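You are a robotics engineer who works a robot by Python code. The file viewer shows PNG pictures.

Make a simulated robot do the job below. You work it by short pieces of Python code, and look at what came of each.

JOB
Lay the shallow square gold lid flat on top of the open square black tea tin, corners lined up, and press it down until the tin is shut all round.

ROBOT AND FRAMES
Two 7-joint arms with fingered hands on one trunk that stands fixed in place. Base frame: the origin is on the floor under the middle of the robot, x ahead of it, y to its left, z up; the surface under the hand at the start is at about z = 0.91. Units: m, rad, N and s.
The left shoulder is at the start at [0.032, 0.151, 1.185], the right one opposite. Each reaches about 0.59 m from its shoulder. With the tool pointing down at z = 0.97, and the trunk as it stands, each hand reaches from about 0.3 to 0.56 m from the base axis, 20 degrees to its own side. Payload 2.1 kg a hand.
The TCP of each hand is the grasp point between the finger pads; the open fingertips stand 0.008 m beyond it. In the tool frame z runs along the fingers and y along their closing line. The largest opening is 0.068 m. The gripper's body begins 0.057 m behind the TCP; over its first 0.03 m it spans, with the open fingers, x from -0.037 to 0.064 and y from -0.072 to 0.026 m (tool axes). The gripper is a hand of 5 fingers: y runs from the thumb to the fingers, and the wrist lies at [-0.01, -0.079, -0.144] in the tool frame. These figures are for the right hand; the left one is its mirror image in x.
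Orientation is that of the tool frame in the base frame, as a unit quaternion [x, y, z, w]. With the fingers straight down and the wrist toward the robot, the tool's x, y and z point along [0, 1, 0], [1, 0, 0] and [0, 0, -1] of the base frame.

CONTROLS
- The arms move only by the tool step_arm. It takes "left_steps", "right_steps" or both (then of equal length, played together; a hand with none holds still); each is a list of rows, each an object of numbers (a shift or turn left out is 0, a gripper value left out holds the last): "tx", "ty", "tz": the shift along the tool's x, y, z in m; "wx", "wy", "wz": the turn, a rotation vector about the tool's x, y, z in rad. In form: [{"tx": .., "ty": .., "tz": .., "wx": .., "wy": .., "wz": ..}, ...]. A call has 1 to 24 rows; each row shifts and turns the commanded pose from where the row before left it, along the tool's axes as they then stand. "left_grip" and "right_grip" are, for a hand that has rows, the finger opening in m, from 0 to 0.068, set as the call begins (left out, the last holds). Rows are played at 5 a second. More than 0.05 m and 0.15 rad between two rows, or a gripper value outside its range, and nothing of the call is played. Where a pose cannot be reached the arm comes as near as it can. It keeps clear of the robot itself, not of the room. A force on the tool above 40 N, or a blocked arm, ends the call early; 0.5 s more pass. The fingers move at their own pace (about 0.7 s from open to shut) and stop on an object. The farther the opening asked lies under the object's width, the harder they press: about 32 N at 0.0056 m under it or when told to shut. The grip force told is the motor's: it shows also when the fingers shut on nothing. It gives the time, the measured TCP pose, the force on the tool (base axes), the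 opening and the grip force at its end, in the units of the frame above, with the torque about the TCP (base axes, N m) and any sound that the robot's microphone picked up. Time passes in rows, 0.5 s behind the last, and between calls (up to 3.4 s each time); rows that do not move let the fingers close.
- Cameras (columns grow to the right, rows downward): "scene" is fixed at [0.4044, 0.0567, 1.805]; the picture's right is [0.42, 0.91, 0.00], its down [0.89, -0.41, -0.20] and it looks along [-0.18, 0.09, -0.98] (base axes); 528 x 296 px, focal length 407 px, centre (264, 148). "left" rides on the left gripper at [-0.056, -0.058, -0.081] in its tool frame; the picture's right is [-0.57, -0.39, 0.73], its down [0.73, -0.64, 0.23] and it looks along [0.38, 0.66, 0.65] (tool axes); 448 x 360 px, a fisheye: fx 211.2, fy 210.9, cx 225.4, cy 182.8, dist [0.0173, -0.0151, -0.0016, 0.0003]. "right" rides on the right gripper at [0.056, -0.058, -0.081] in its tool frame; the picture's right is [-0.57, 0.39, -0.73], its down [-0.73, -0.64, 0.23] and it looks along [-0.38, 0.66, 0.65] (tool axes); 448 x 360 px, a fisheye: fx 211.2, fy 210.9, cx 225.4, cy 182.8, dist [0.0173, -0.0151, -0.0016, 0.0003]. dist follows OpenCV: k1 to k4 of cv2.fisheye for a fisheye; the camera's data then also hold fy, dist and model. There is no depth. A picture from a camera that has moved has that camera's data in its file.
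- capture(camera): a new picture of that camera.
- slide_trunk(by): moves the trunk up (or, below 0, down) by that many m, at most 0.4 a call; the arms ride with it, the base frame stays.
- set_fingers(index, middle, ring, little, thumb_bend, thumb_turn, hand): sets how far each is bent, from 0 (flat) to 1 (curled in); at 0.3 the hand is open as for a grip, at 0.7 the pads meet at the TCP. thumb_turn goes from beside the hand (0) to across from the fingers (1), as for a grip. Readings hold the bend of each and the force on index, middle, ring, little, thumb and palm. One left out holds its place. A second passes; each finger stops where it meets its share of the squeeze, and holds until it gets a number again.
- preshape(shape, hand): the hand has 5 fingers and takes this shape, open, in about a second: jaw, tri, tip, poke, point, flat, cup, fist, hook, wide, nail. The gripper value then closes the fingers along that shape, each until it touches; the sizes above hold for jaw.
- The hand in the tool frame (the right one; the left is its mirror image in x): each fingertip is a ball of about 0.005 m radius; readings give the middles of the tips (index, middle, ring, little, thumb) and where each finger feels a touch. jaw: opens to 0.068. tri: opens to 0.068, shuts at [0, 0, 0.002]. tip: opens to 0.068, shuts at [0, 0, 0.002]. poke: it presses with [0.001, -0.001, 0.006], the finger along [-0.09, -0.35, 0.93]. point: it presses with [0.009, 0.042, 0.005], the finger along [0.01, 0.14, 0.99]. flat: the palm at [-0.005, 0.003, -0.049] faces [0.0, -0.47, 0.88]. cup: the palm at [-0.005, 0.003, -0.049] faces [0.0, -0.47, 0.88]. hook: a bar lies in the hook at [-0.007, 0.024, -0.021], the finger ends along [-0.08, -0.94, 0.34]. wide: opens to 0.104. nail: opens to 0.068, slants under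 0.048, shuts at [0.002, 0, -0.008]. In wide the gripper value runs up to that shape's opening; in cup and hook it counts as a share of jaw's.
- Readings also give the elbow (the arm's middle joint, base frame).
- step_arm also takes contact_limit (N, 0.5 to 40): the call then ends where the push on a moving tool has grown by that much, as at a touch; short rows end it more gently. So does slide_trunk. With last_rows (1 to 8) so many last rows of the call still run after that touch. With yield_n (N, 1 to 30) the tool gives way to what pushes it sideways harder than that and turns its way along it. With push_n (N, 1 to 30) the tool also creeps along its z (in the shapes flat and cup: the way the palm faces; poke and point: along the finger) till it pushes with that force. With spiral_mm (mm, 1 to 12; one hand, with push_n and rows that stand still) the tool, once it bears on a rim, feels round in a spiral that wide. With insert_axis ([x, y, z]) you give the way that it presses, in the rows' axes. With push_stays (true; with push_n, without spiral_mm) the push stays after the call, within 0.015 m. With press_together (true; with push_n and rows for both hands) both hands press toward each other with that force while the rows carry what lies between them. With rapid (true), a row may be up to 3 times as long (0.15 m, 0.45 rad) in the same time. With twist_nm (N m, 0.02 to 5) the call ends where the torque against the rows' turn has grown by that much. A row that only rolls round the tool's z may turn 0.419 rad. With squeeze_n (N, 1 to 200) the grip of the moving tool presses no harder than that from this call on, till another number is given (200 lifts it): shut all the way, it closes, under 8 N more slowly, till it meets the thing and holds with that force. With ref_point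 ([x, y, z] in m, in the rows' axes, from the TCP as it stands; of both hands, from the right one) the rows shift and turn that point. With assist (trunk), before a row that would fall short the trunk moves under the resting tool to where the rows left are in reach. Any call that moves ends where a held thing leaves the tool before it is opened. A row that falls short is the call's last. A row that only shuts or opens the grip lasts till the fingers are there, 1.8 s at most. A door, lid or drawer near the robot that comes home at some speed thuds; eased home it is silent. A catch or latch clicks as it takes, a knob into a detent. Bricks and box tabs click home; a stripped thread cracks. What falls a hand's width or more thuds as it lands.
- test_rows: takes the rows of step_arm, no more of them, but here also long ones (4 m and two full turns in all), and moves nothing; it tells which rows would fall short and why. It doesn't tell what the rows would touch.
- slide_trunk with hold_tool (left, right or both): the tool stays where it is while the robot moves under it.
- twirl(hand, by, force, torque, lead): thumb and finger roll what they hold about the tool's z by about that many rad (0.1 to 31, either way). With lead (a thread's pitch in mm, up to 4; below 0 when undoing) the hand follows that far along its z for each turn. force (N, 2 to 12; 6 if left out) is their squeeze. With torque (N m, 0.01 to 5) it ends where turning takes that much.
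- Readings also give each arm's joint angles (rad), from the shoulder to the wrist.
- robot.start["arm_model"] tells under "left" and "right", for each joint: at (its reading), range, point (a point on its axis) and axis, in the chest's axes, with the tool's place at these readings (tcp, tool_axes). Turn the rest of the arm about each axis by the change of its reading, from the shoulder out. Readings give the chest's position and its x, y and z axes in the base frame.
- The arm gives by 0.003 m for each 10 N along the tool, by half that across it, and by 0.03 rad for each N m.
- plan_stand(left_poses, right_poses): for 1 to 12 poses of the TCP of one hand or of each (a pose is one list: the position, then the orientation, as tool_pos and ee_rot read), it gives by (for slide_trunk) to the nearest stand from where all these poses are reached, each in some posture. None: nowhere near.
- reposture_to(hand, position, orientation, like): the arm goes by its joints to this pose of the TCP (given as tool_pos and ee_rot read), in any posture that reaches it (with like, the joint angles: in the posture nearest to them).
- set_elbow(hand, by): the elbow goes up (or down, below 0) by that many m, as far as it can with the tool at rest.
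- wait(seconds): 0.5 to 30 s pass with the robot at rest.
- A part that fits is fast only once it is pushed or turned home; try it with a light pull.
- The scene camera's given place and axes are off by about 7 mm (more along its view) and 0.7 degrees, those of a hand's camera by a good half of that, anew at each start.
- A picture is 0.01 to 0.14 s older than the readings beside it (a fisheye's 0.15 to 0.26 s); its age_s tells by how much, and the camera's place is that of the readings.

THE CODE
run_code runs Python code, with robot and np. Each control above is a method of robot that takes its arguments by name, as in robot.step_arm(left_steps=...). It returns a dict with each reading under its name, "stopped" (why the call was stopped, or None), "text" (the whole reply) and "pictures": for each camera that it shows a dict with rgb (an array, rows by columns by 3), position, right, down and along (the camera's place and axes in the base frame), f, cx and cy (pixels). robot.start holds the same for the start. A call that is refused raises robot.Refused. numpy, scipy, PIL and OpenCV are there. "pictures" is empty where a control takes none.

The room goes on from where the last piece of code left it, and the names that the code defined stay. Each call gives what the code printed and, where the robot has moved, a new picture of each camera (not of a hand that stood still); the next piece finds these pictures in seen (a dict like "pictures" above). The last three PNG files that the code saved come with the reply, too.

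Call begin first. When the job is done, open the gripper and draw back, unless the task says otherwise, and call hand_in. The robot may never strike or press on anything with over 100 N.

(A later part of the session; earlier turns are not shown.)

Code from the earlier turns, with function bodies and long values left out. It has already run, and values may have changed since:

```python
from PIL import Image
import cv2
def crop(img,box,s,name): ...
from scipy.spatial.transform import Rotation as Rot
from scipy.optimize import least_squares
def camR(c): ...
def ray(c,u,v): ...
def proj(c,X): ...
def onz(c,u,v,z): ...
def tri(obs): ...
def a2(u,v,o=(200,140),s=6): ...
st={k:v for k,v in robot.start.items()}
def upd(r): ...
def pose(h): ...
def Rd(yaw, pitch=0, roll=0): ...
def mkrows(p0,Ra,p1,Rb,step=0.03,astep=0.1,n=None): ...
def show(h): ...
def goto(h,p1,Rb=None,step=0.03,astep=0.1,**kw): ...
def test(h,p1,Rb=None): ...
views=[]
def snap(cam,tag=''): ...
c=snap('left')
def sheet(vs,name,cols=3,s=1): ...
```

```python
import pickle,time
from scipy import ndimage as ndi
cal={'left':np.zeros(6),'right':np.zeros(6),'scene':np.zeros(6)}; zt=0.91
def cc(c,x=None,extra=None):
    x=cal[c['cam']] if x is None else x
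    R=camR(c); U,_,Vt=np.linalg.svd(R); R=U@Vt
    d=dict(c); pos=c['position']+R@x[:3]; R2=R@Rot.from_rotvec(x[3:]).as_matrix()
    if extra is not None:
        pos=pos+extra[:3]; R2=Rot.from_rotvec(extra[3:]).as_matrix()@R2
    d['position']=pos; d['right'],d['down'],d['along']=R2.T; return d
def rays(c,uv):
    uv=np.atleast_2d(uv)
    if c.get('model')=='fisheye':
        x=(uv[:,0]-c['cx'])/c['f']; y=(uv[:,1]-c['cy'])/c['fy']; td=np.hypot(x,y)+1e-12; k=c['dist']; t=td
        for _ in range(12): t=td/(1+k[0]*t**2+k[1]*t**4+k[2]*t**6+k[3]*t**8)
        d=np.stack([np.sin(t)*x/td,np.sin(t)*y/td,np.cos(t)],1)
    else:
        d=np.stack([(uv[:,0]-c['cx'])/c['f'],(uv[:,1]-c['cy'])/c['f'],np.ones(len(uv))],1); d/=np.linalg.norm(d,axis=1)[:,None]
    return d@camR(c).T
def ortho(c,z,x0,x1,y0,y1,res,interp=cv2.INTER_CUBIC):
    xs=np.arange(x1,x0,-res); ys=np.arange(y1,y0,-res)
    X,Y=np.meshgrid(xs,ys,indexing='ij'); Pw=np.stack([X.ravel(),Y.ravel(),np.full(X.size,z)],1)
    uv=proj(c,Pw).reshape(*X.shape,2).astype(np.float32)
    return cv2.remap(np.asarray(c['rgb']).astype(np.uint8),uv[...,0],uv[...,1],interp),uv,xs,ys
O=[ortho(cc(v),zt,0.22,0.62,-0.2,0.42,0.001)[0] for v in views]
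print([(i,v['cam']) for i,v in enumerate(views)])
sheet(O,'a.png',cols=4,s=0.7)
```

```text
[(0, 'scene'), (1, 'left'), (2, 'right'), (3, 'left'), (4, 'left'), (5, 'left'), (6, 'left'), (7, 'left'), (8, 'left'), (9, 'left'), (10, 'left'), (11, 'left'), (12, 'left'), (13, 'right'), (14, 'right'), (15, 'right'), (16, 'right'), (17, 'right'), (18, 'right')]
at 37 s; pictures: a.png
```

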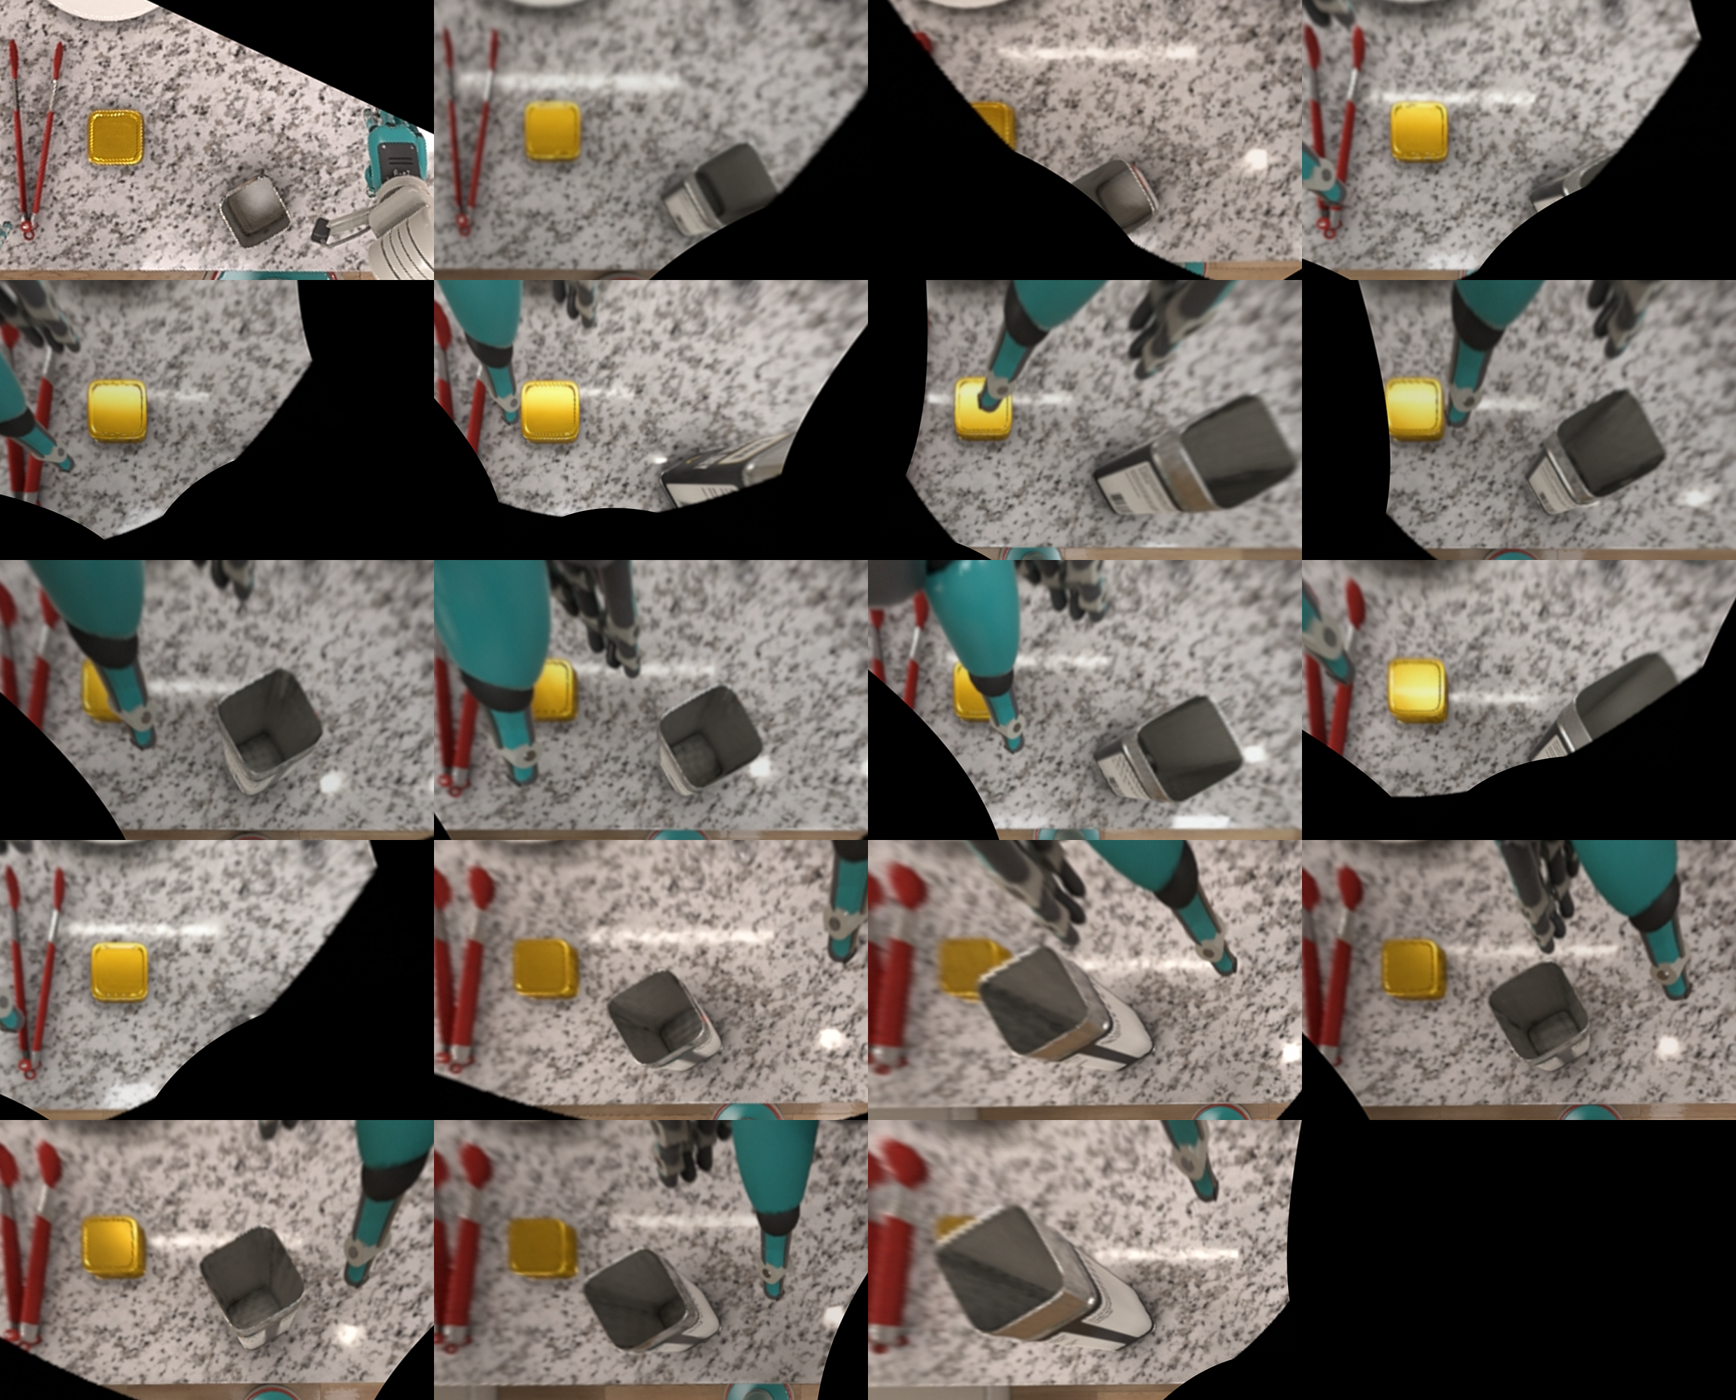

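```python
BX=(0.24,0.64,-0.16,0.42); RES=0.001
def prep(c,z):
    im,uv,xs,ys=ortho(c,z,*BX,RES)
    f=im.astype(np.float32); g=f.mean(2); sat=(f.max(2)-f.min(2))/(f.max(2)+1)
    bad=(sat>0.3)|(ndi.uniform_filter(g,7)<35)|(uv[...,0]<3)|(uv[...,1]<3)|(uv[...,0]>c['rgb'].shape[1]-4)|(uv[...,1]>c['rgb'].shape[0]-4)
    bad=ndi.binary_opening(bad,iterations=2)
    b=ndi.gaussian_filter(g,1.5)-ndi.gaussian_filter(g,7)
    return b.astype(np.float32),bad,xs,ys
def match(ca,A,cb,B,z,srch=12,hw=18,stp=20,thr=0.75):
    a,ba,xs,ys=A; b,bb,_,_=B; out=[]
    for i in range(hw+srch,a.shape[0]-hw-srch,stp):
        for j in range(hw+srch,a.shape[1]-hw-srch,stp):
            if ba[i-hw:i+hw+1,j-hw:j+hw+1].any() or bb[i-hw:i+hw+1,j-hw:j+hw+1].any(): continue
            T=a[i-hw:i+hw+1,j-hw:j+hw+1]
            if T.std()<3: continue
            m=cv2.matchTemplate(b[i-hw-srch:i+hw+srch+1,j-hw-srch:j+hw+srch+1],T,cv2.TM_CCOEFF_NORMED)
            k,l=np.unravel_index(m.argmax(),m.shape)
            if m[k,l]<thr or k in(0,2*srch) or l in(0,2*srch): continue
            dk=0.5*(m[k-1,l]-m[k+1,l])/(m[k-1,l]-2*m[k,l]+m[k+1,l]); dl=0.5*(m[k,l-1]-m[k,l+1])/(m[k,l-1]-2*m[k,l]+m[k,l+1])
            out.append([xs[i],ys[j],xs[i]-(k+dk-srch)*RES,ys[j]-(l+dl-srch)*RES])
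    if len(out)<4: return None
    o=np.array(out); zz=np.full(len(o),z)
    return proj(ca,np.c_[o[:,:2],zz]),proj(cb,np.c_[o[:,2:],zz])
def plane(c,uv,z):
    d=rays(c,uv); return c['position']+d*((z-c['position'][2])/d[:,2])[:,None]
NV=len(views)
def getmatches(srch):
    C=[cc(v) for v in views[:NV]]; A=[prep(c,zt) for c in C]; M=[]
    for i in range(NV):
        for j in range(i+1,NV):
            m=match(C[i],A[i],C[j],A[j],zt,srch)
            if m is not None: M.append((i,j,*m))
    return M
def fit(M):
    def res(x,raw=False):
        cl={'left':x[:6],'right':x[6:12],'scene':x[12:18]}; z=x[18]
        C=[cc(v,cl[v['cam']]) for v in views[:NV]]; r=[]
        for i,j,a,b in M: r.append((plane(C[i],a,z)-plane(C[j],b,z))[:,:2].ravel()/0.0005)
        if raw: return r
        return np.concatenate(r+[x[:18]/np.tile([.004]*3+[.007]*3,3)*3])
    x0=np.r_[cal['left'],cal['right'],cal['scene'],zt]
    s=least_squares(res,x0,loss='soft_l1',x_scale=0.001,max_nfev=15); return s.x,res(s.x,True),res(x0,True)
t=time.time()
for it,sr in enumerate([14,5]):
    M=getmatches(sr); x,r,r0=fit(M)
    cal={'left':x[:6],'right':x[6:12],'scene':x[12:18]}; zt=x[18]
    print(len(M),sum(len(m[2]) for m in M),'med before',np.median(np.abs(np.concatenate(r0)))*.5,'after',np.median(np.abs(np.concatenate(r)))*.5,'mm',time.time()-t)
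    print(cal,zt)
```

```text
171 20909 med before 2.5171593874374065 after 0.5418764802092093 mm 44.10822796821594
{'left': array([-0.0039, -0.0021,  0.0059, -0.0022,  0.0069, -0.0017]), 'right': array([ 0.    , -0.    , -0.0039, -0.0098,  0.0013,  0.0053]), 'scene': array([-0.0008,  0.0108, -0.0037,  0.0031,  0.0011, -0.003 ])} 0.9095232705530394
171 21584 med before 0.5520969182357949 after 0.5471725886006182 mm 69.71683597564697
{'left': array([-0.004 , -0.0021,  0.006 , -0.0021,  0.0069, -0.0018]), 'right': array([ 0.    , -0.    , -0.004 , -0.0096,  0.0014,  0.0054]), 'scene': array([-0.0004,  0.0109, -0.0038,  0.0032,  0.0007, -0.0029])} 0.9095533893172985
at 37 s; pictures: none, as the robot has not moved
```

```python
from scipy.sparse import lil_matrix
rng=np.random.default_rng(0)
Ms=[(i,j,a[k],b[k]) for i,j,a,b in M for k in [rng.permutation(len(a))[:40]]]
def res2(x,raw=False):
    cl={'left':x[:6],'right':x[6:12],'scene':x[12:18]}; z=x[18]; ex=x[19:].reshape(-1,6)
    C=[cc(v,cl[v['cam']],ex[k]) for k,v in enumerate(views[:NV])]; r=[]
    for k in range(NV):
        d=DL[k]@camR(C[k]).T; PP[k]=C[k]['position']+d*((z-C[k]['position'][2])/d[:,2])[:,None]
    allp=np.concatenate(PP); r=((allp[IA]-allp[IB])[:,:2]/0.0004).ravel()
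    if raw: return r
    return np.concatenate([r,x[:18]/np.tile([.004]*3+[.007]*3,3)*3,(ex/np.array([.0005]*3+[.002]*3)*3).ravel()])
UV=[[] for _ in range(NV)]; ia=[];ib=[]
for i,j,a,b in Ms:
    for p,q in zip(a,b):
        ia.append((i,len(UV[i]))); UV[i].append(p); ib.append((j,len(UV[j]))); UV[j].append(q)
off=np.r_[0,np.cumsum([len(u) for u in UV])]
IA=np.array([off[i]+k for i,k in ia]); IB=np.array([off[i]+k for i,k in ib])
DL=[rays(views[k],np.array(UV[k]))@np.linalg.inv(camR(views[k]).T) for k in range(NV)]; PP=[None]*NV
t=time.time()
s=least_squares(res2,np.r_[x,np.zeros(6*NV)],loss='soft_l1',x_scale=0.001,max_nfev=15)
x2=s.x; print(np.median(np.abs(res2(x2,True)))*.4,time.time()-t)
cal={'left':x2[:6],'right':x2[6:12],'scene':x2[12:18]}; zt=x2[18]; EX=x2[19:].reshape(-1,6)
print(cal,zt); print(EX*1000)
CV=[cc(v,None,EX[k]) for k,v in enumerate(views[:NV])]
idx=[0,6,7,8,9,10,13,14,15,16,17,18]
sheet([ortho(CV[i],1.005,0.26,0.39,-0.01,0.12,0.0003)[0] for i in idx],'a.png',cols=4)
```

```text
0.12633237759779314 6.500814437866211
{'left': array([-0.004 , -0.0028,  0.0063, -0.0011,  0.0081, -0.003 ]), 'right': array([ 0.0006, -0.0007, -0.0041, -0.0103,  0.0003,  0.0046]), 'scene': array([ 0.0089,  0.0087, -0.0005,  0.0006, -0.0101, -0.0011])} 0.9114709902191855
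[[ 0.0288  0.0095  0.0033 -0.132   0.1138  0.1214]
 [ 0.9217 -0.1805 -2.1051 -1.8869  1.7146  0.4708]
 [-0.7081  0.533   0.8444 -2.366   0.2416  0.2584]
 [ 0.0793 -0.8394 -0.6329 -0.6981  0.6462 -0.8282]
 [-0.2986 -0.6489 -0.3965  0.2697  0.0361 -0.7755]
 [-0.2385 -0.2033  0.3488 -0.1901 -2.4066 -0.4582]
 [-0.0211 -0.0587  0.035  -0.982  -1.8874  0.5852]
 [ 0.4476 -0.0562  0.1395 -0.4102 -1.915   1.5745]
 [ 0.2305  0.3306  1.1049  0.9646  0.4745  1.6821]
 [ 0.0936  0.1908  0.1468 -0.4835 -1.8991 -2.992 ]
 [-0.4908  0.186  -0.2796 -0.6195  0.7784 -0.1459]
 [-0.3915 -0.0106  0.7075  0.0788  0.0143  1.8673]
 [ 0.0974  0.2626 -0.6527 -0.7917  1.6213 -0.54  ]
 [ 0.1136 -0.1847  0.0157 -1.1454  0.1404  0.2218]
 [-0.415   0.6749 -0.0172  0.8068  0.9877 -2.3795]
 [-0.1526 -1.1895  0.0366  0.1944  0.5316 -0.6174]
 [-0.0498  0.3006 -0.6262  0.5706  0.0056 -0.76  ]
 [ 0.7204 -0.5436 -0.1855 -0.4161  0.0708  1.1985]
 [ 0.1564  0.2011  0.2626  0.5508 -1.5849  0.3197]]
at 37 s; pictures: a.png
```

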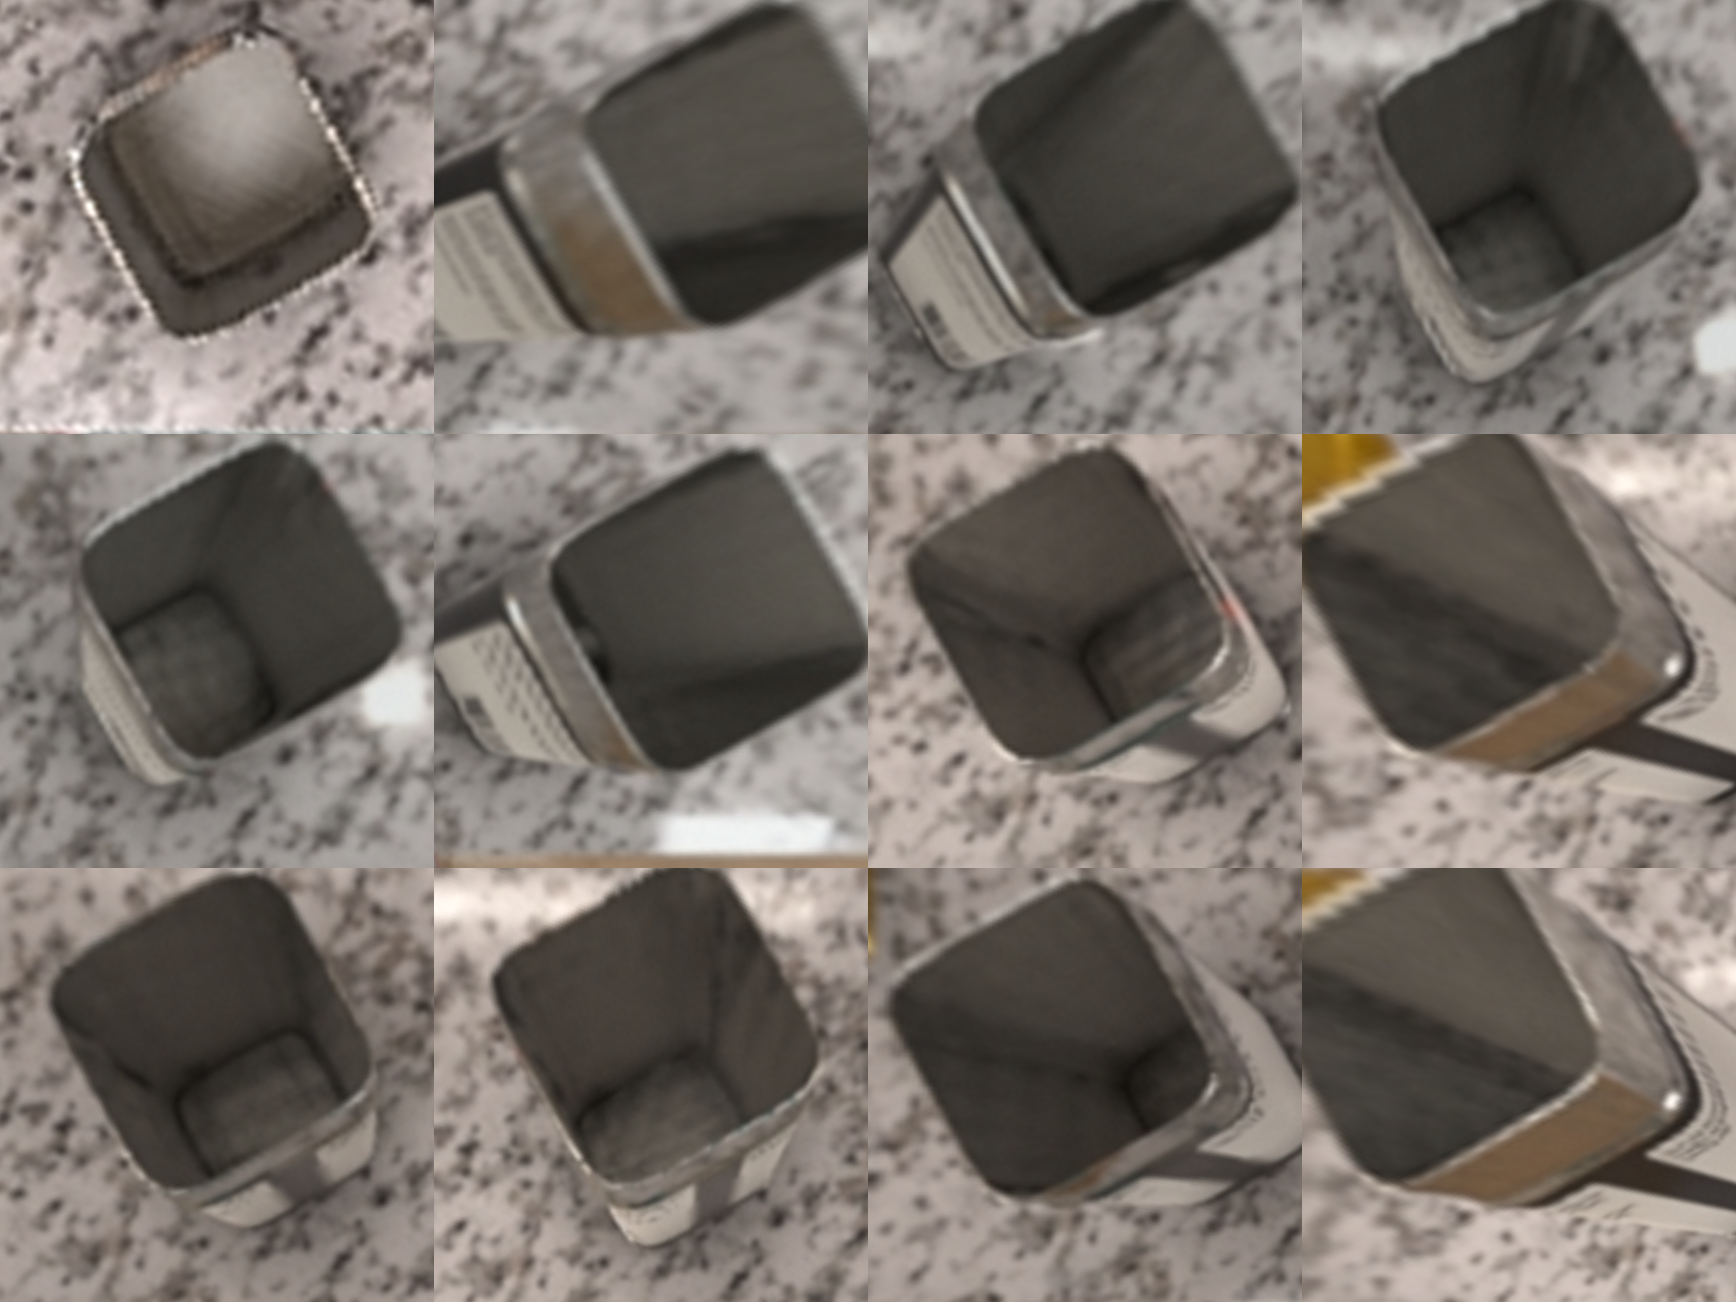

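```python
VA=np.array([i for i,k in ia]); VB=np.array([i for i,k in ib])
def res2(x,raw=False):
    cl={'left':x[:6],'right':x[6:12],'scene':x[12:18]}; z=x[18]; ex=x[19:].reshape(-1,6)
    C=[cc(v,cl[v['cam']],ex[k]) for k,v in enumerate(views[:NV])]
    for k in range(NV):
        d=DL[k]@camR(C[k]).T; PP[k]=C[k]['position']+d*((z-C[k]['position'][2])/d[:,2])[:,None]
    allp=np.concatenate(PP); sc=0.2/allp[:,:2].std(0).mean()*0.55
    r=((allp[IA]-allp[IB])[:,:2]/0.0004).ravel()*sc
    if raw: return r/sc
    return np.concatenate([r,x[:18]/np.tile([.004]*3+[.007]*3,3)*2,(ex/np.array([.0005]*3+[.0015]*3)*2).ravel()])
s=least_squares(res2,x2,loss='soft_l1',x_scale=0.001,max_nfev=25)
x2=s.x; print(np.median(np.abs(res2(x2,True)))*.4)
cal={'left':x2[:6],'right':x2[6:12],'scene':x2[12:18]}; zt=x2[18]; EX=x2[19:].reshape(-1,6)
print(cal,zt,EX.std(0))
CV=[cc(v,None,EX[k]) for k,v in enumerate(views[:NV])]
def rsq(a,r,n=10,m=5,b=None):
    b=a if b is None else b
    pts=[];nr=[]
    for k in range(4):
        aa,bb=(a,b) if k%2==0 else (b,a)
        c,s_=np.cos(k*np.pi/2),np.sin(k*np.pi/2); Rm=np.array([[c,-s_],[s_,c]])
        for t in np.linspace(-(bb-r),bb-r,n): pts.append(Rm@[aa,t]); nr.append(Rm@[1,0])
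        for t in np.linspace(0,np.pi/2,m+2)[1:-1]:
            e=np.array([np.cos(t),np.sin(t)]); pts.append(Rm@(np.array([aa-r,bb-r])+r*e)); nr.append(Rm@e)
    return np.array(pts),np.array(nr)
def ring(cx,cy,z,yaw,a,r,**k):
    p,n=rsq(a,r,**k); c,s_=np.cos(yaw),np.sin(yaw); Rm=np.array([[c,-s_],[s_,c]])
    return np.c_[p@Rm.T+[cx,cy],np.full(len(p),z)],np.c_[n@Rm.T,np.zeros(len(p))]
def samp(g,uv): return ndi.map_coordinates(g,[uv[:,1],uv[:,0]],order=1,mode='nearest')
G={i:np.log(np.asarray(views[i]['rgb']).astype(float).mean(2)+10) for i in range(NV)}
from scipy.optimize import minimize
def sc_tin(p,ids,d):
    X,N=ring(*p); s=0
    for i in ids: s+=np.clip(samp(G[i],proj(CV[i],X+N*d))-samp(G[i],proj(CV[i],X-N*d)),-.3,.5).mean()
    return -s/len(ids)
for ids in [[6,7,8,9,10,13,14,15,16,17,18],[6,7,8,9,10],[13,14,15,16,17,18]]:
    p=np.array([0.329,0.057,1.025,np.radians(27),0.036,0.01]); S_=np.array([1,1,1,20,1,1])*1e-3
    for d in [0.005,0.002,0.001]:
        o=minimize(lambda q:sc_tin(p+q*S_,ids,d),np.zeros(6),method='Powell'); p=p+o.x*S_
    print(p,np.degrees(p[3]),o.fun)
    if len(ids)>6: tin=p.copy()
def overlay(c,curves,center,half,s=6,cols=[(255,0,0),(0,255,0),(0,128,255),(255,0,255)]):
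    u,v=proj(c,center)[0]; x0,y0=int(u-half),int(v-half)
    im=np.array(Image.fromarray(np.asarray(c['rgb']).astype(np.uint8)).crop((x0,y0,x0+2*half,y0+2*half)).resize((2*half*s,2*half*s),Image.BICUBIC))
    for k,X in enumerate(curves):
        for q in (proj(c,X)-[x0,y0]+.5)*s-.5: cv2.circle(im,(int(round(q[0])),int(round(q[1]))),1,cols[k%len(cols)],-1)
    return im
sheet([overlay(CV[i],[ring(*tin)[0],ring(*tin[:2],tin[2]-.018,*tin[3:])[0],ring(*tin[:2],zt,*tin[3:])[0]],[tin[0],tin[1],0.99],75,4) for i in [6,7,10,14,16,18]],'a.png',cols=3)
```

```text
0.12732255078415355
{'left': array([-0.0041, -0.0027,  0.0059, -0.0013,  0.008 , -0.0033]), 'right': array([ 0.0009, -0.0002, -0.0048, -0.0101,  0.0004,  0.0044]), 'scene': array([ 0.0092,  0.0085, -0.0034,  0.0006, -0.0107, -0.0014])} 0.9108876647831419 [0.0004 0.0004 0.0006 0.0008 0.0012 0.0012]
[0.334  0.0521 1.0236 0.5169 0.0352 0.0139] 29.615503474228763 -0.4302936276218162
[0.3338 0.0523 1.0237 0.5198 0.0348 0.013 ] 29.780595708487592 -0.4430252269329905
[0.3339 0.0518 1.0239 0.5188 0.0352 0.0139] 29.727702054716616 -0.42499430510452507
at 37 s; pictures: a.png
```

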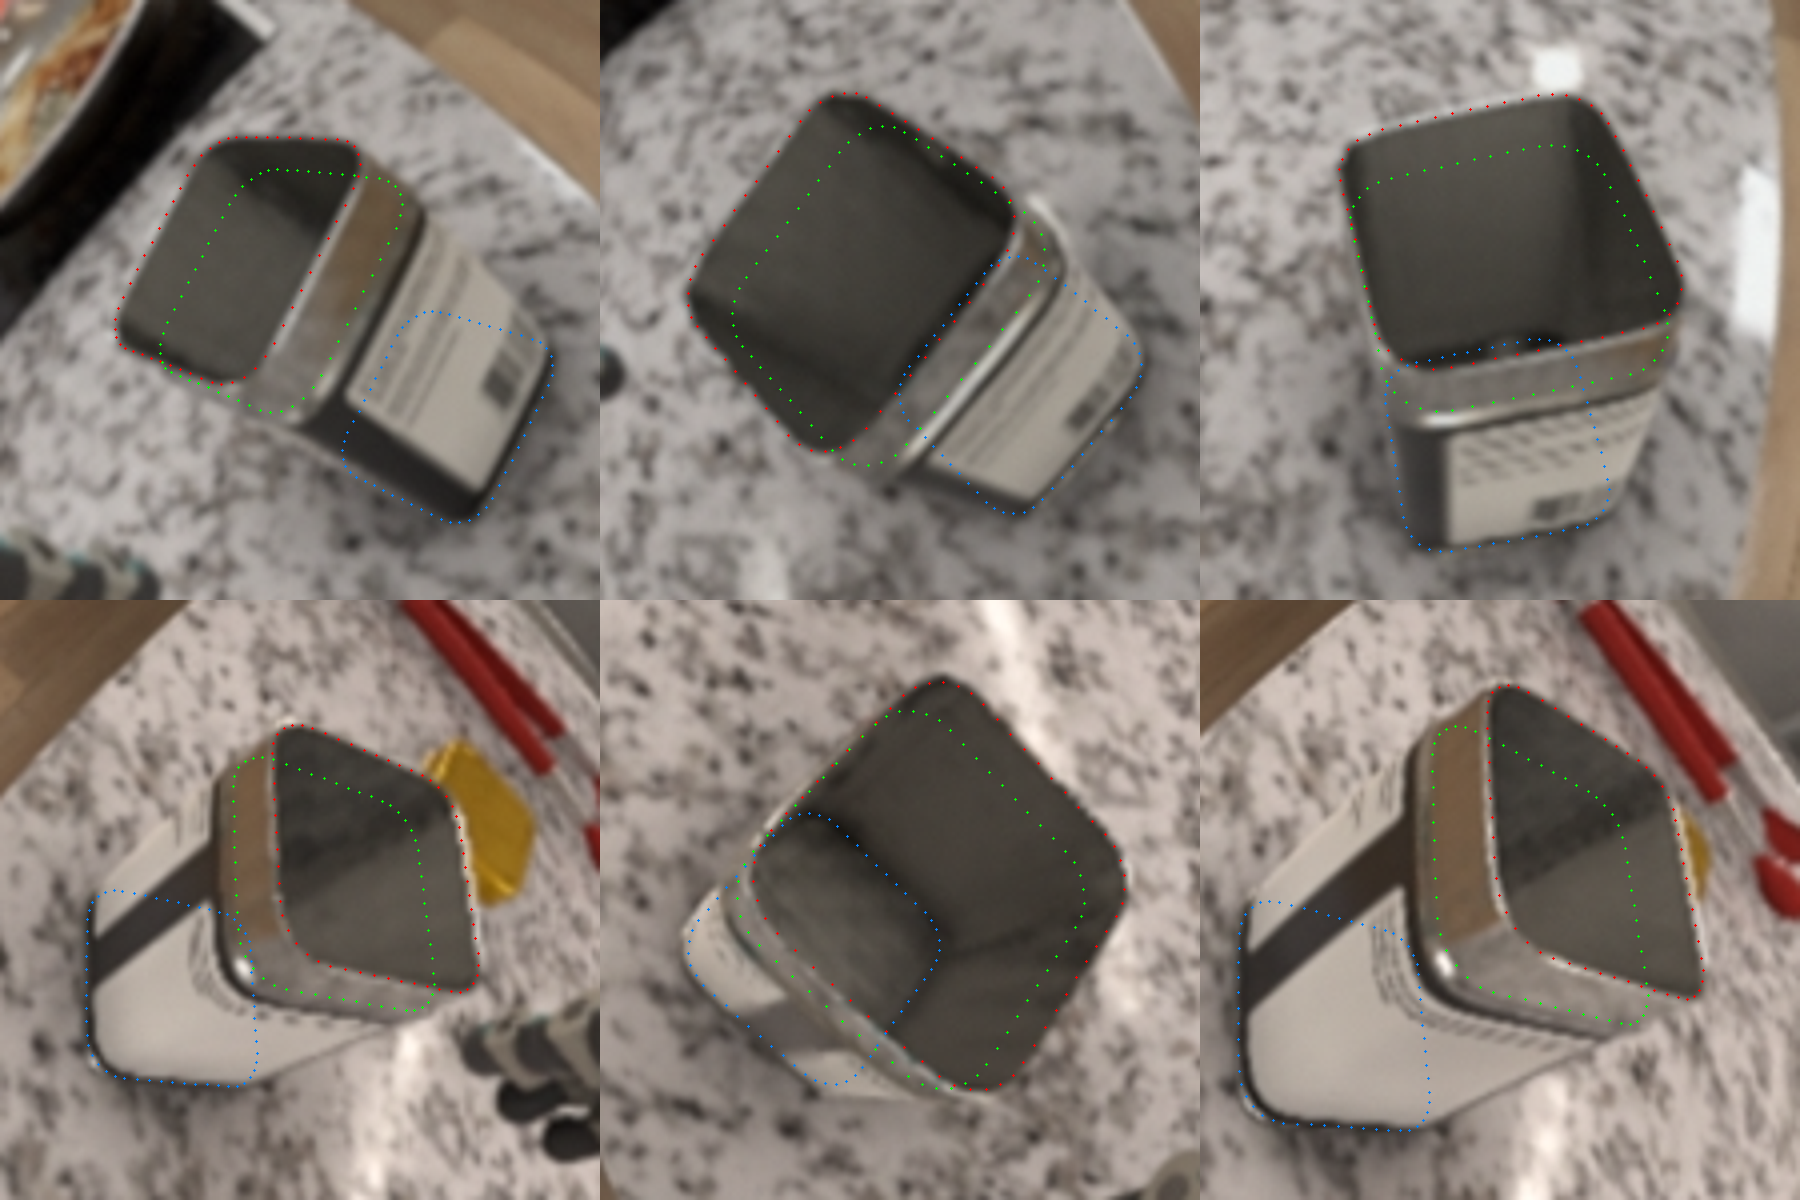

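```python
from scipy.spatial import ConvexHull
def gold(c):
    f=np.asarray(c['rgb']).astype(float); return (np.minimum(f[...,0],f[...,1]*1.3)-f[...,2])/(f.max(2)+15)
def goldedge(c,center,thr=0.38):
    g=gold(c); big=cv2.resize(g.astype(np.float32),None,fx=4,fy=4,interpolation=cv2.INTER_CUBIC)
    m=ndi.binary_fill_holes(big>thr); lab,n=ndi.label(m); u,v=(proj(c,center)[0]+.5)*4
    k=lab[int(v),int(u)]
    if k==0:
        d,(ii,jj)=ndi.distance_transform_edt(lab==0,return_indices=True); k=lab[ii[int(v),int(u)],jj[int(v),int(u)]]
    cs,_=cv2.findContours((lab==k).astype(np.uint8),cv2.RETR_EXTERNAL,cv2.CHAIN_APPROX_NONE)
    return (max(cs,key=len)[::4,0,:]+.5)/4-.5
def hulldist(c,X,uv):
    # distances (in px, about) of edge points from the outline, in an undistorted view aimed at the thing
    a=X.mean(0)-c['position']; a/=np.linalg.norm(a); e1=np.cross(a,c['down']); e1/=np.linalg.norm(e1); e2=np.cross(a,e1)
    f=lambda d:np.stack([d@e1,d@e2],1)/(d@a)[:,None]*c['f']
    H=ConvexHull(f(X-c['position'])); q=f(rays(c,uv))
    return (q@H.equations[:,:2].T+H.equations[:,2]).max(1)
def lidpts(p):
    cx,cy,yaw,a,r,h,z0=p
    return np.r_[ring(cx,cy,z0,yaw,a,r,n=2,m=8)[0],ring(cx,cy,z0+h-0.002,yaw,a,r,n=2,m=8)[0],ring(cx,cy,z0+h,yaw,a-0.002,r-0.002,n=2,m=8)[0]]
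ids=[0,1,3,4,5,11,12,13,15,16,17]
E={i:goldedge(CV[i],[0.424,0.251,0.92]) for i in ids}
s=least_squares(lambda p:np.concatenate([hulldist(CV[i],lidpts(p),E[i]) for i in ids]),[0.424,0.251,0,0.038,0.014,0.018,zt],loss='soft_l1',f_scale=0.3,x_scale=[.001,.001,.02,.001,.001,.001,.001])
lid=s.x; print(lid,np.degrees(lid[2]),np.median(np.abs(s.fun)))
sheet([overlay(CV[i],[ring(lid[0],lid[1],lid[6]+lid[5]-.002,*lid[2:5])[0],ring(lid[0],lid[1],lid[6],*lid[2:5])[0]],[lid[0],lid[1],0.92],60,5) for i in [4,5,11,13,16,17]],'a.png',cols=3)
```

```text
[ 0.4309  0.2494 -0.0003  0.0382  0.016   0.0177  0.9113] -0.015709831995028303 0.2148798904818907
at 37 s; pictures: a.png
```

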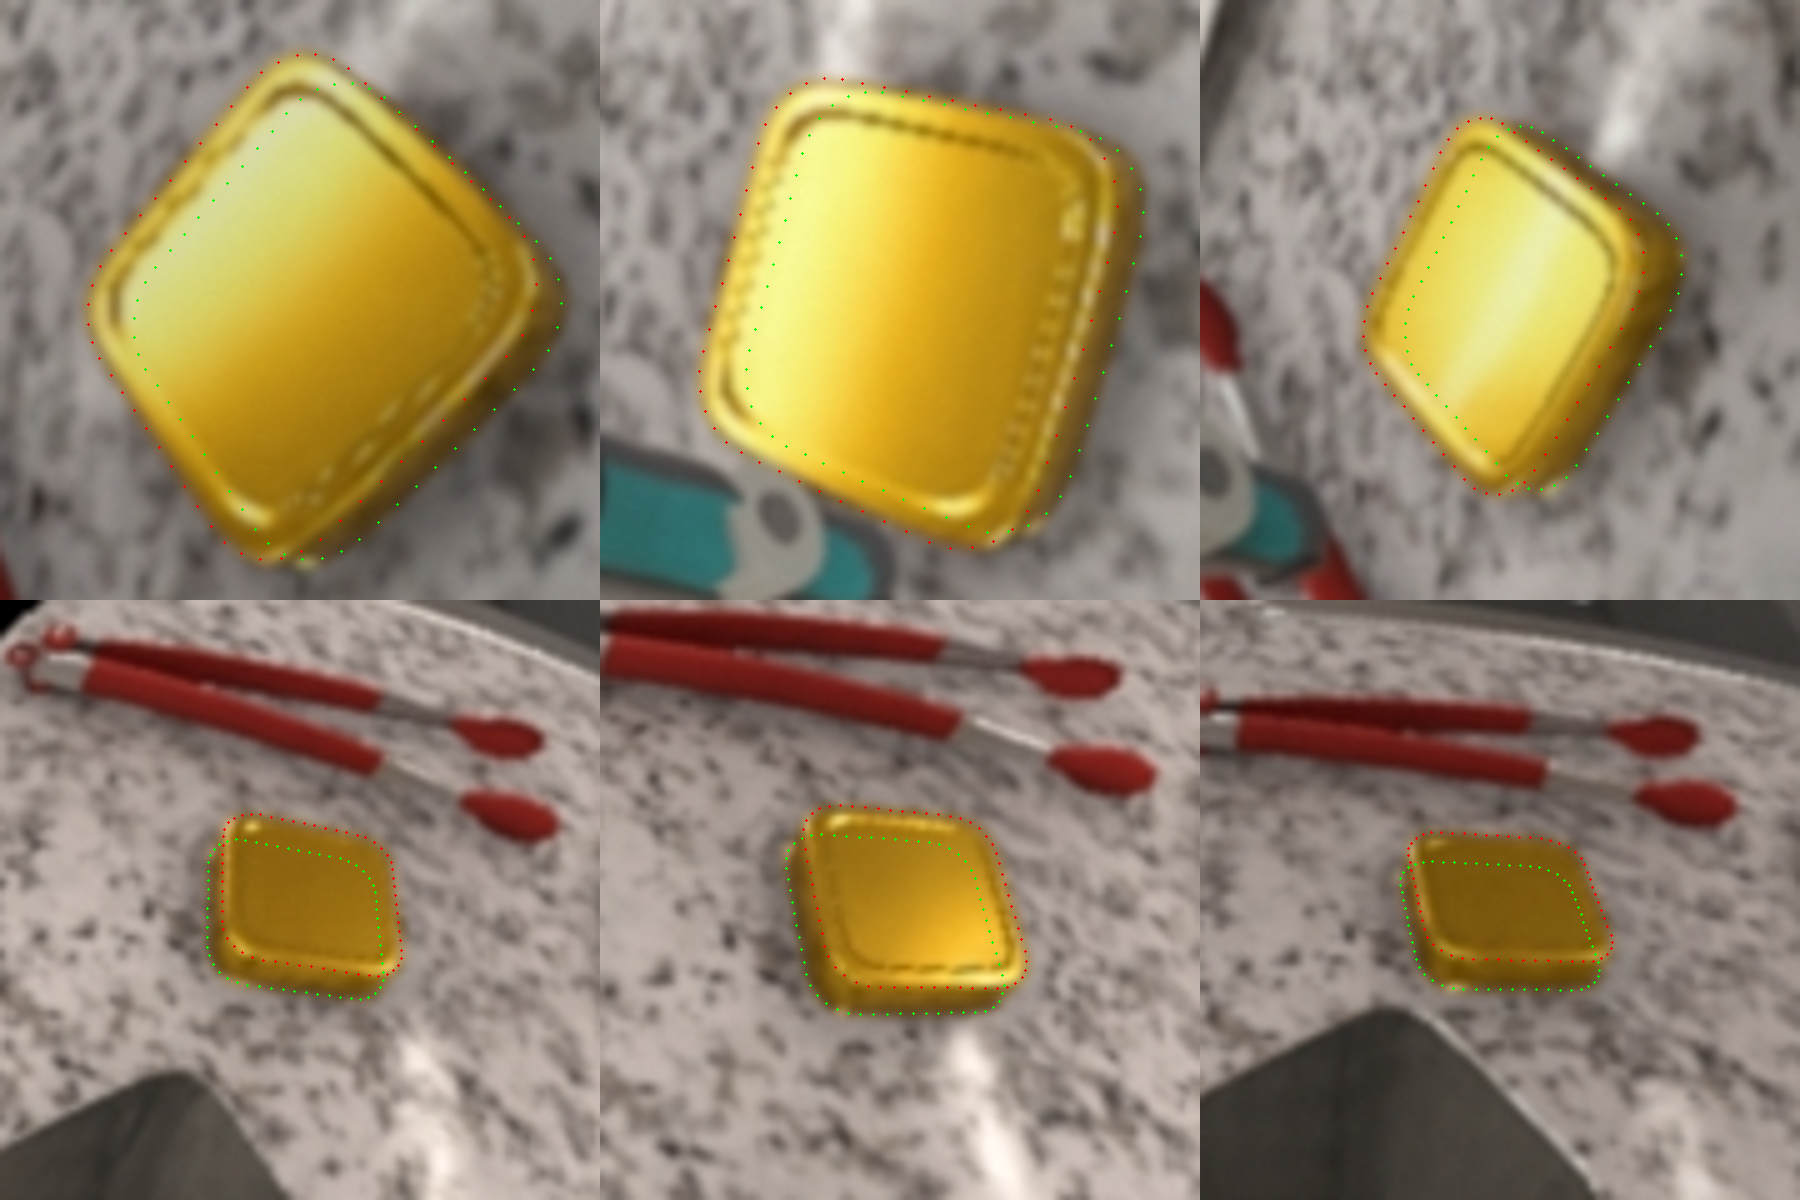

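```python
r=upd(robot.preshape(shape='wide',hand='left')); print(r['text'])
for w in [0.095,0.085,0.076,0.07,0.095]:
    r=upd(robot.step_arm(left_steps=[{}]*3,left_grip=w)); print(w,st['left_width'],np.array(st['left_fingertips']).tolist())
```

```text
clock: 37.7
left_tool_pos: [0.3789, 0.2798, 1.0999]
left_ee_rot: [0.707, 0.707, -0.002, -0.002]
left_wrist_force: [-0.2, 0.5, -0.2]
left_torque: [-0.02, -0.02, 0.01]
left_width: 0.0946
left_gripper_force: 0.0
left_shape: wide
left_bend: [0.1, 0.16, 0.14, 0.02, 0.0, 1.0]
left_finger forces: [0.0, 0.1, 0.0, 0.1, 0.1, 0.0]
left_fingertips: [[-0.004, 0.0555, -0.008], [0.0073, 0.0556, -0.0086], [0.0187, 0.0539, -0.0087], [0.0299, 0.0489, -0.023], [-0.0003, -0.0548, -0.0099]]
left_joint angles: [1.292, 1.274, -0.915, 1.791, 1.257, -1.342, 0.463]
left_elbow: [0.1153, 0.3554, 1.1786]
right_tool_pos: [0.3594, -0.0606, 1.07]
right_ee_rot: [0.181, 0.972, 0.11, 0.103]
right_wrist_force: [0.9, 1.0, 0.7]
right_torque: [0.0, -0.01, 0.02]
right_width: 0.0676
right_gripper_force: 0.0
right_shape: jaw
right_bend: [0.3, 0.3, 0.3, 0.3, 0.3, 0.97]
right_finger forces: [0.0, 0.1, 0.2, 0.0, 0.1, 0.0]
right_fingertips: [[0.0044, 0.0374, 0.0026], [-0.007, 0.0392, 0.003], [-0.0182, 0.039, 0.0002], [-0.0278, 0.0367, -0.0124], [-0.0006, -0.0389, 0.0012]]
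right_joint angles: [0.962, 0.792, -0.719, 1.997, 1.368, -1.134, -0.325]
right_elbow: [0.1753, -0.2972, 1.1018]
trunk travel left (down, up): [-0.43, 0.473]
chest position: [0.0165, 0.0012, 1.1908]
chest axes: [[0.9984, 0.0, -0.0564], [0.0, 1.0, -0.0008], [0.0564, 0.0008, 0.9984]]
0.095 0.0889 [[-0.0041, 0.0508, -0.0047], [0.0066, 0.0523, -0.0062], [0.017, 0.0531, -0.008], [0.0283, 0.049, -0.0214], [0.0003, -0.0534, -0.0074]]
0.085 0.0807 [[-0.004, 0.0447, -0.0005], [0.0066, 0.0463, -0.0017], [0.0181, 0.0479, -0.0049], [0.0286, 0.0441, -0.0182], [-0.0007, -0.0466, -0.0032]]
0.076 0.0753 [[-0.0038, 0.0384, 0.0008], [0.0073, 0.0418, 0.0014], [0.0187, 0.0433, -0.0022], [0.0283, 0.0407, -0.0149], [0.0003, -0.0434, -0.0018]]
0.07 0.0693 [[-0.0039, 0.0395, 0.0025], [0.0072, 0.0407, 0.002], [0.0185, 0.0402, -0.0009], [0.0278, 0.0381, -0.0118], [-0.0009, -0.0397, 0.0014]]
0.095 0.0942 [[-0.0036, 0.0519, -0.0059], [0.0068, 0.052, -0.0063], [0.0172, 0.0525, -0.0079], [0.0292, 0.0487, -0.0225], [0.0001, -0.0538, -0.0071]]
at 44 s; pictures: scene, left
```

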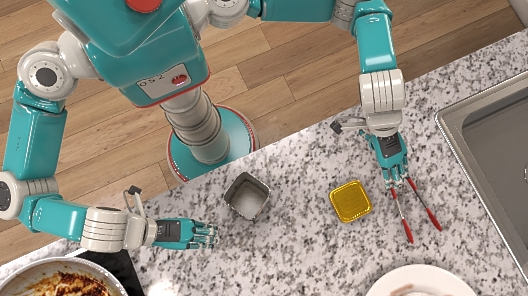

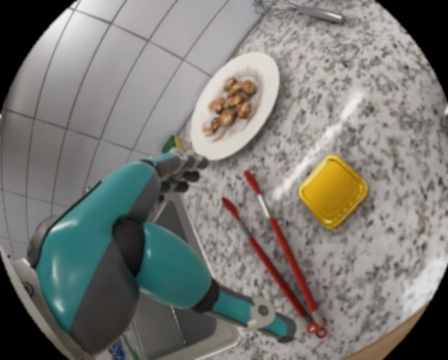

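```python
goto('left',[0.4312,0.247,0.99],Rd(0))
goto('left',[0.4312,0.247,0.95],Rd(0),step=0.01); upd(robot.wait(seconds=0.5)); show('left'); c=snap('left')
def tipsw(h):
    p,R=pose(h); return R.apply(np.array(st[h+'_fingertips']))+p
print(tipsw('left'))
im=overlay(cc(c),[ring(lid[0],lid[1],lid[6]+lid[5]-.002,*lid[2:5])[0],ring(lid[0],lid[1],lid[6],*lid[2:5])[0],tipsw('left')],[lid[0],lid[1],0.93],120,4); Image.fromarray(im).save('a.png')
```

```text
left p [0.4346 0.2479 0.9884] rpy [ 0.16 -0.32 -0.  ] F [0.0, 0.1, 0.6] T [-0.01, -0.02, 0.03] w 0.0942 gf 0.0 stop None
left p [0.4297 0.2446 0.9512] rpy [-0.16  0.16 -0.  ] F [-1.4, -0.6, 0.3] T [-0.02, -0.01, -0.01] w 0.0942 gf 0.1 stop None
left p [0.4299 0.2444 0.9514] rpy [-0.16  0.16 -0.  ] F [-0.8, 0.8, -0.3] T [0.01, -0.01, 0.0] w 0.0942 gf 0.0 stop None
[[0.4818 0.2408 0.9572]
 [0.4819 0.2512 0.9575]
 [0.4824 0.2616 0.9591]
 [0.4787 0.2737 0.9737]
 [0.3761 0.2445 0.9587]]
at 47 s; pictures: scene, left, a.png
```

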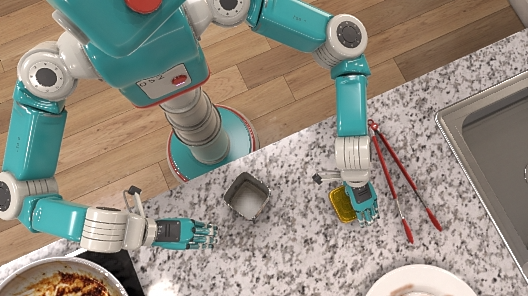

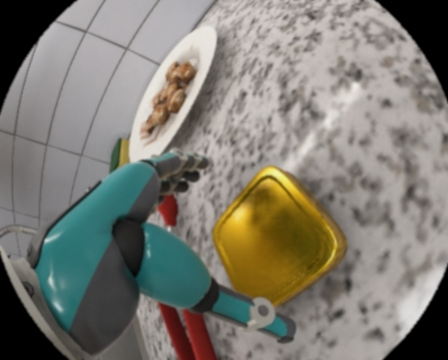

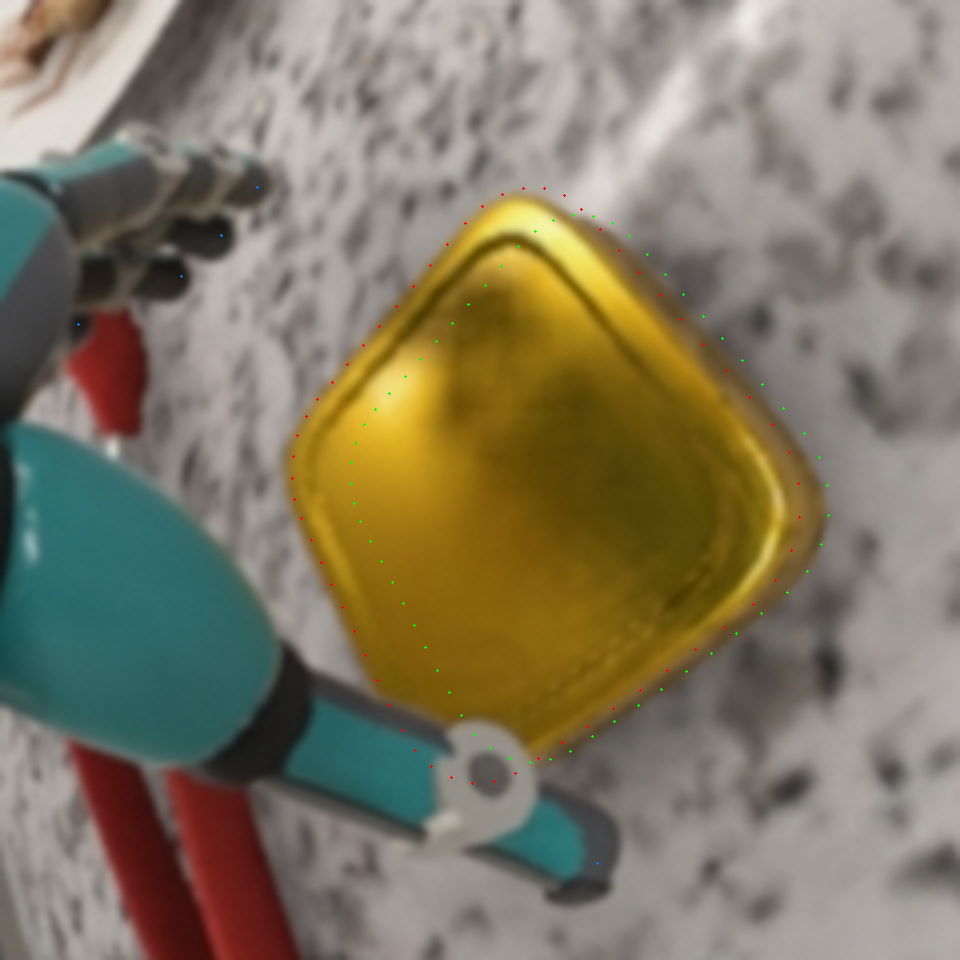

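```python
goto('left',[0.4315,0.247,0.935],Rd(0),step=0.005)
goto('left',[0.4315,0.247,0.9205],Rd(0),step=0.004,contact_limit=4)
upd(robot.wait(seconds=0.5)); show('left'); print(tipsw('left'))
```

```text
left p [0.4323 0.2491 0.9349] rpy [-0.16  0.16 -0.  ] F [-0.1, 0.3, -0.5] T [-0.02, -0.03, 0.01] w 0.0942 gf 0.0 stop None
left p [0.429  0.2466 0.921 ] rpy [ 0.24 -0.08 -0.  ] F [-0.3, -0.6, -0.4] T [-0.02, 0.0, 0.01] w 0.0942 gf 0.1 stop None
left p [0.4291 0.2467 0.9211] rpy [ 0.24 -0.08 -0.  ] F [0.4, -0.5, -0.8] T [0.0, 0.01, 0.0] w 0.0942 gf 0.1 stop None
[[0.481  0.2431 0.9271]
 [0.4811 0.2535 0.9275]
 [0.4816 0.2639 0.9291]
 [0.4778 0.2758 0.9438]
 [0.3753 0.2468 0.9281]]
at 50 s; pictures: scene, left
```

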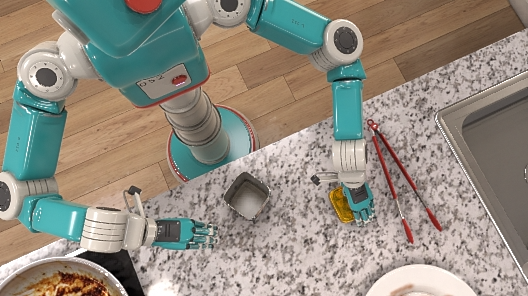

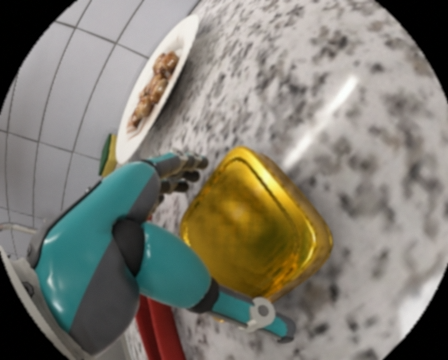

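```python
goto('left',[0.4310,0.247,0.9195],Rd(0),step=0.004,contact_limit=4)
r=upd(robot.step_arm(left_steps=[{}]*4,left_grip=0.083)); show('left'); print(tipsw('left'))
r=upd(robot.step_arm(left_steps=[{}]*6,left_grip=0.06,squeeze_n=12)); show('left'); print(tipsw('left')); print(r['text'])
```

```text
left p [0.4312 0.2456 0.9195] rpy [ 0.24 -0.08  0.08] F [-0.2, -0.1, 0.1] T [0.03, 0.0, 0.05] w 0.0942 gf 0.1 stop None
left p [0.4312 0.2455 0.9196] rpy [ 0.24 -0.24  0.08] F [0.2, 0.2, 1.0] T [-0.01, -0.05, 0.0] w 0.0822 gf 1.4 stop None
[[0.4758 0.2413 0.9215]
 [0.4766 0.2529 0.9212]
 [0.4751 0.2637 0.9232]
 [0.4689 0.2735 0.9331]
 [0.3841 0.245  0.9222]]
left p [0.4309 0.2457 0.9194] rpy [ 0.24 -0.08 -0.  ] F [-0.4, 1.0, 1.9] T [-0.02, -0.02, 0.0] w 0.0771 gf 12.1 stop None
[[0.475  0.2411 0.9202]
 [0.4753 0.2525 0.9194]
 [0.4748 0.2639 0.9228]
 [0.4666 0.2734 0.9313]
 [0.3869 0.2456 0.9202]]
clock: 54.3
left_tool_pos: [0.4309, 0.2457, 0.9194]
left_ee_rot: [0.707, 0.707, 0.002, -0.001]
left_wrist_force: [-0.4, 1.0, 1.9]
left_mean force: [-0.35, 0.24, 1.52]
left_torque: [-0.02, -0.02, 0.0]
left_width: 0.0771
left_gripper_force: 12.1
left_shape: wide
left_bend: [0.26, 0.26, 0.25, 0.33, 0.14, 0.97]
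left_finger forces: [7.1, 3.5, 1.8, 0.1, 13.5, 0.1]
left_fingertips: [[-0.0046, 0.0441, -0.0008], [0.0068, 0.0444, 0.0001], [0.0182, 0.0439, -0.0033], [0.0278, 0.0357, -0.0117], [-0.0001, -0.044, -0.0009]]
left_touch: [[-0.0046, 0.0409, -0.0046], [0.0067, 0.0404, 0.0001], [0.0184, 0.0408, -0.0046], -, [-0.0005, -0.0409, -0.0061]]
left_joint angles: [0.932, 0.913, -1.072, 1.388, 0.864, -0.841, 0.541]
left_elbow: [0.1585, 0.3092, 1.1027]
right_tool_pos: [0.3593, -0.061, 1.0701]
right_ee_rot: [0.181, 0.972, 0.111, 0.103]
right_wrist_force: [0.2, 0.4, 0.6]
right_mean force: [0.01, 0.07, 0.1]
right_torque: [-0.01, 0.02, -0.01]
right_width: 0.0676
right_gripper_force: 0.1
right_shape: jaw
right_bend: [0.3, 0.3, 0.3, 0.3, 0.3, 0.97]
right_finger forces: [0.1, 0.0, 0.0, 0.1, 0.0, 0.1]
right_fingertips: [[0.0044, 0.0374, 0.0026], [-0.007, 0.0392, 0.003], [-0.0182, 0.039, 0.0002], [-0.0278, 0.0367, -0.0124], [-0.0006, -0.0389, 0.0012]]
right_joint angles: [0.962, 0.791, -0.719, 1.995, 1.368, -1.134, -0.325]
right_elbow: [0.1728, -0.2943, 1.104]
left joints allow a turn about the tool's z of: [0.873, -1.745]
trunk travel left (down, up): [-0.43, 0.473]
chest position: [0.0154, 0.0008, 1.1919]
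chest axes: [[0.9984, 0.0, -0.0561], [0.0, 1.0, -0.0004], [0.0561, 0.0004, 0.9984]]
at 54 s; pictures: scene, left
```

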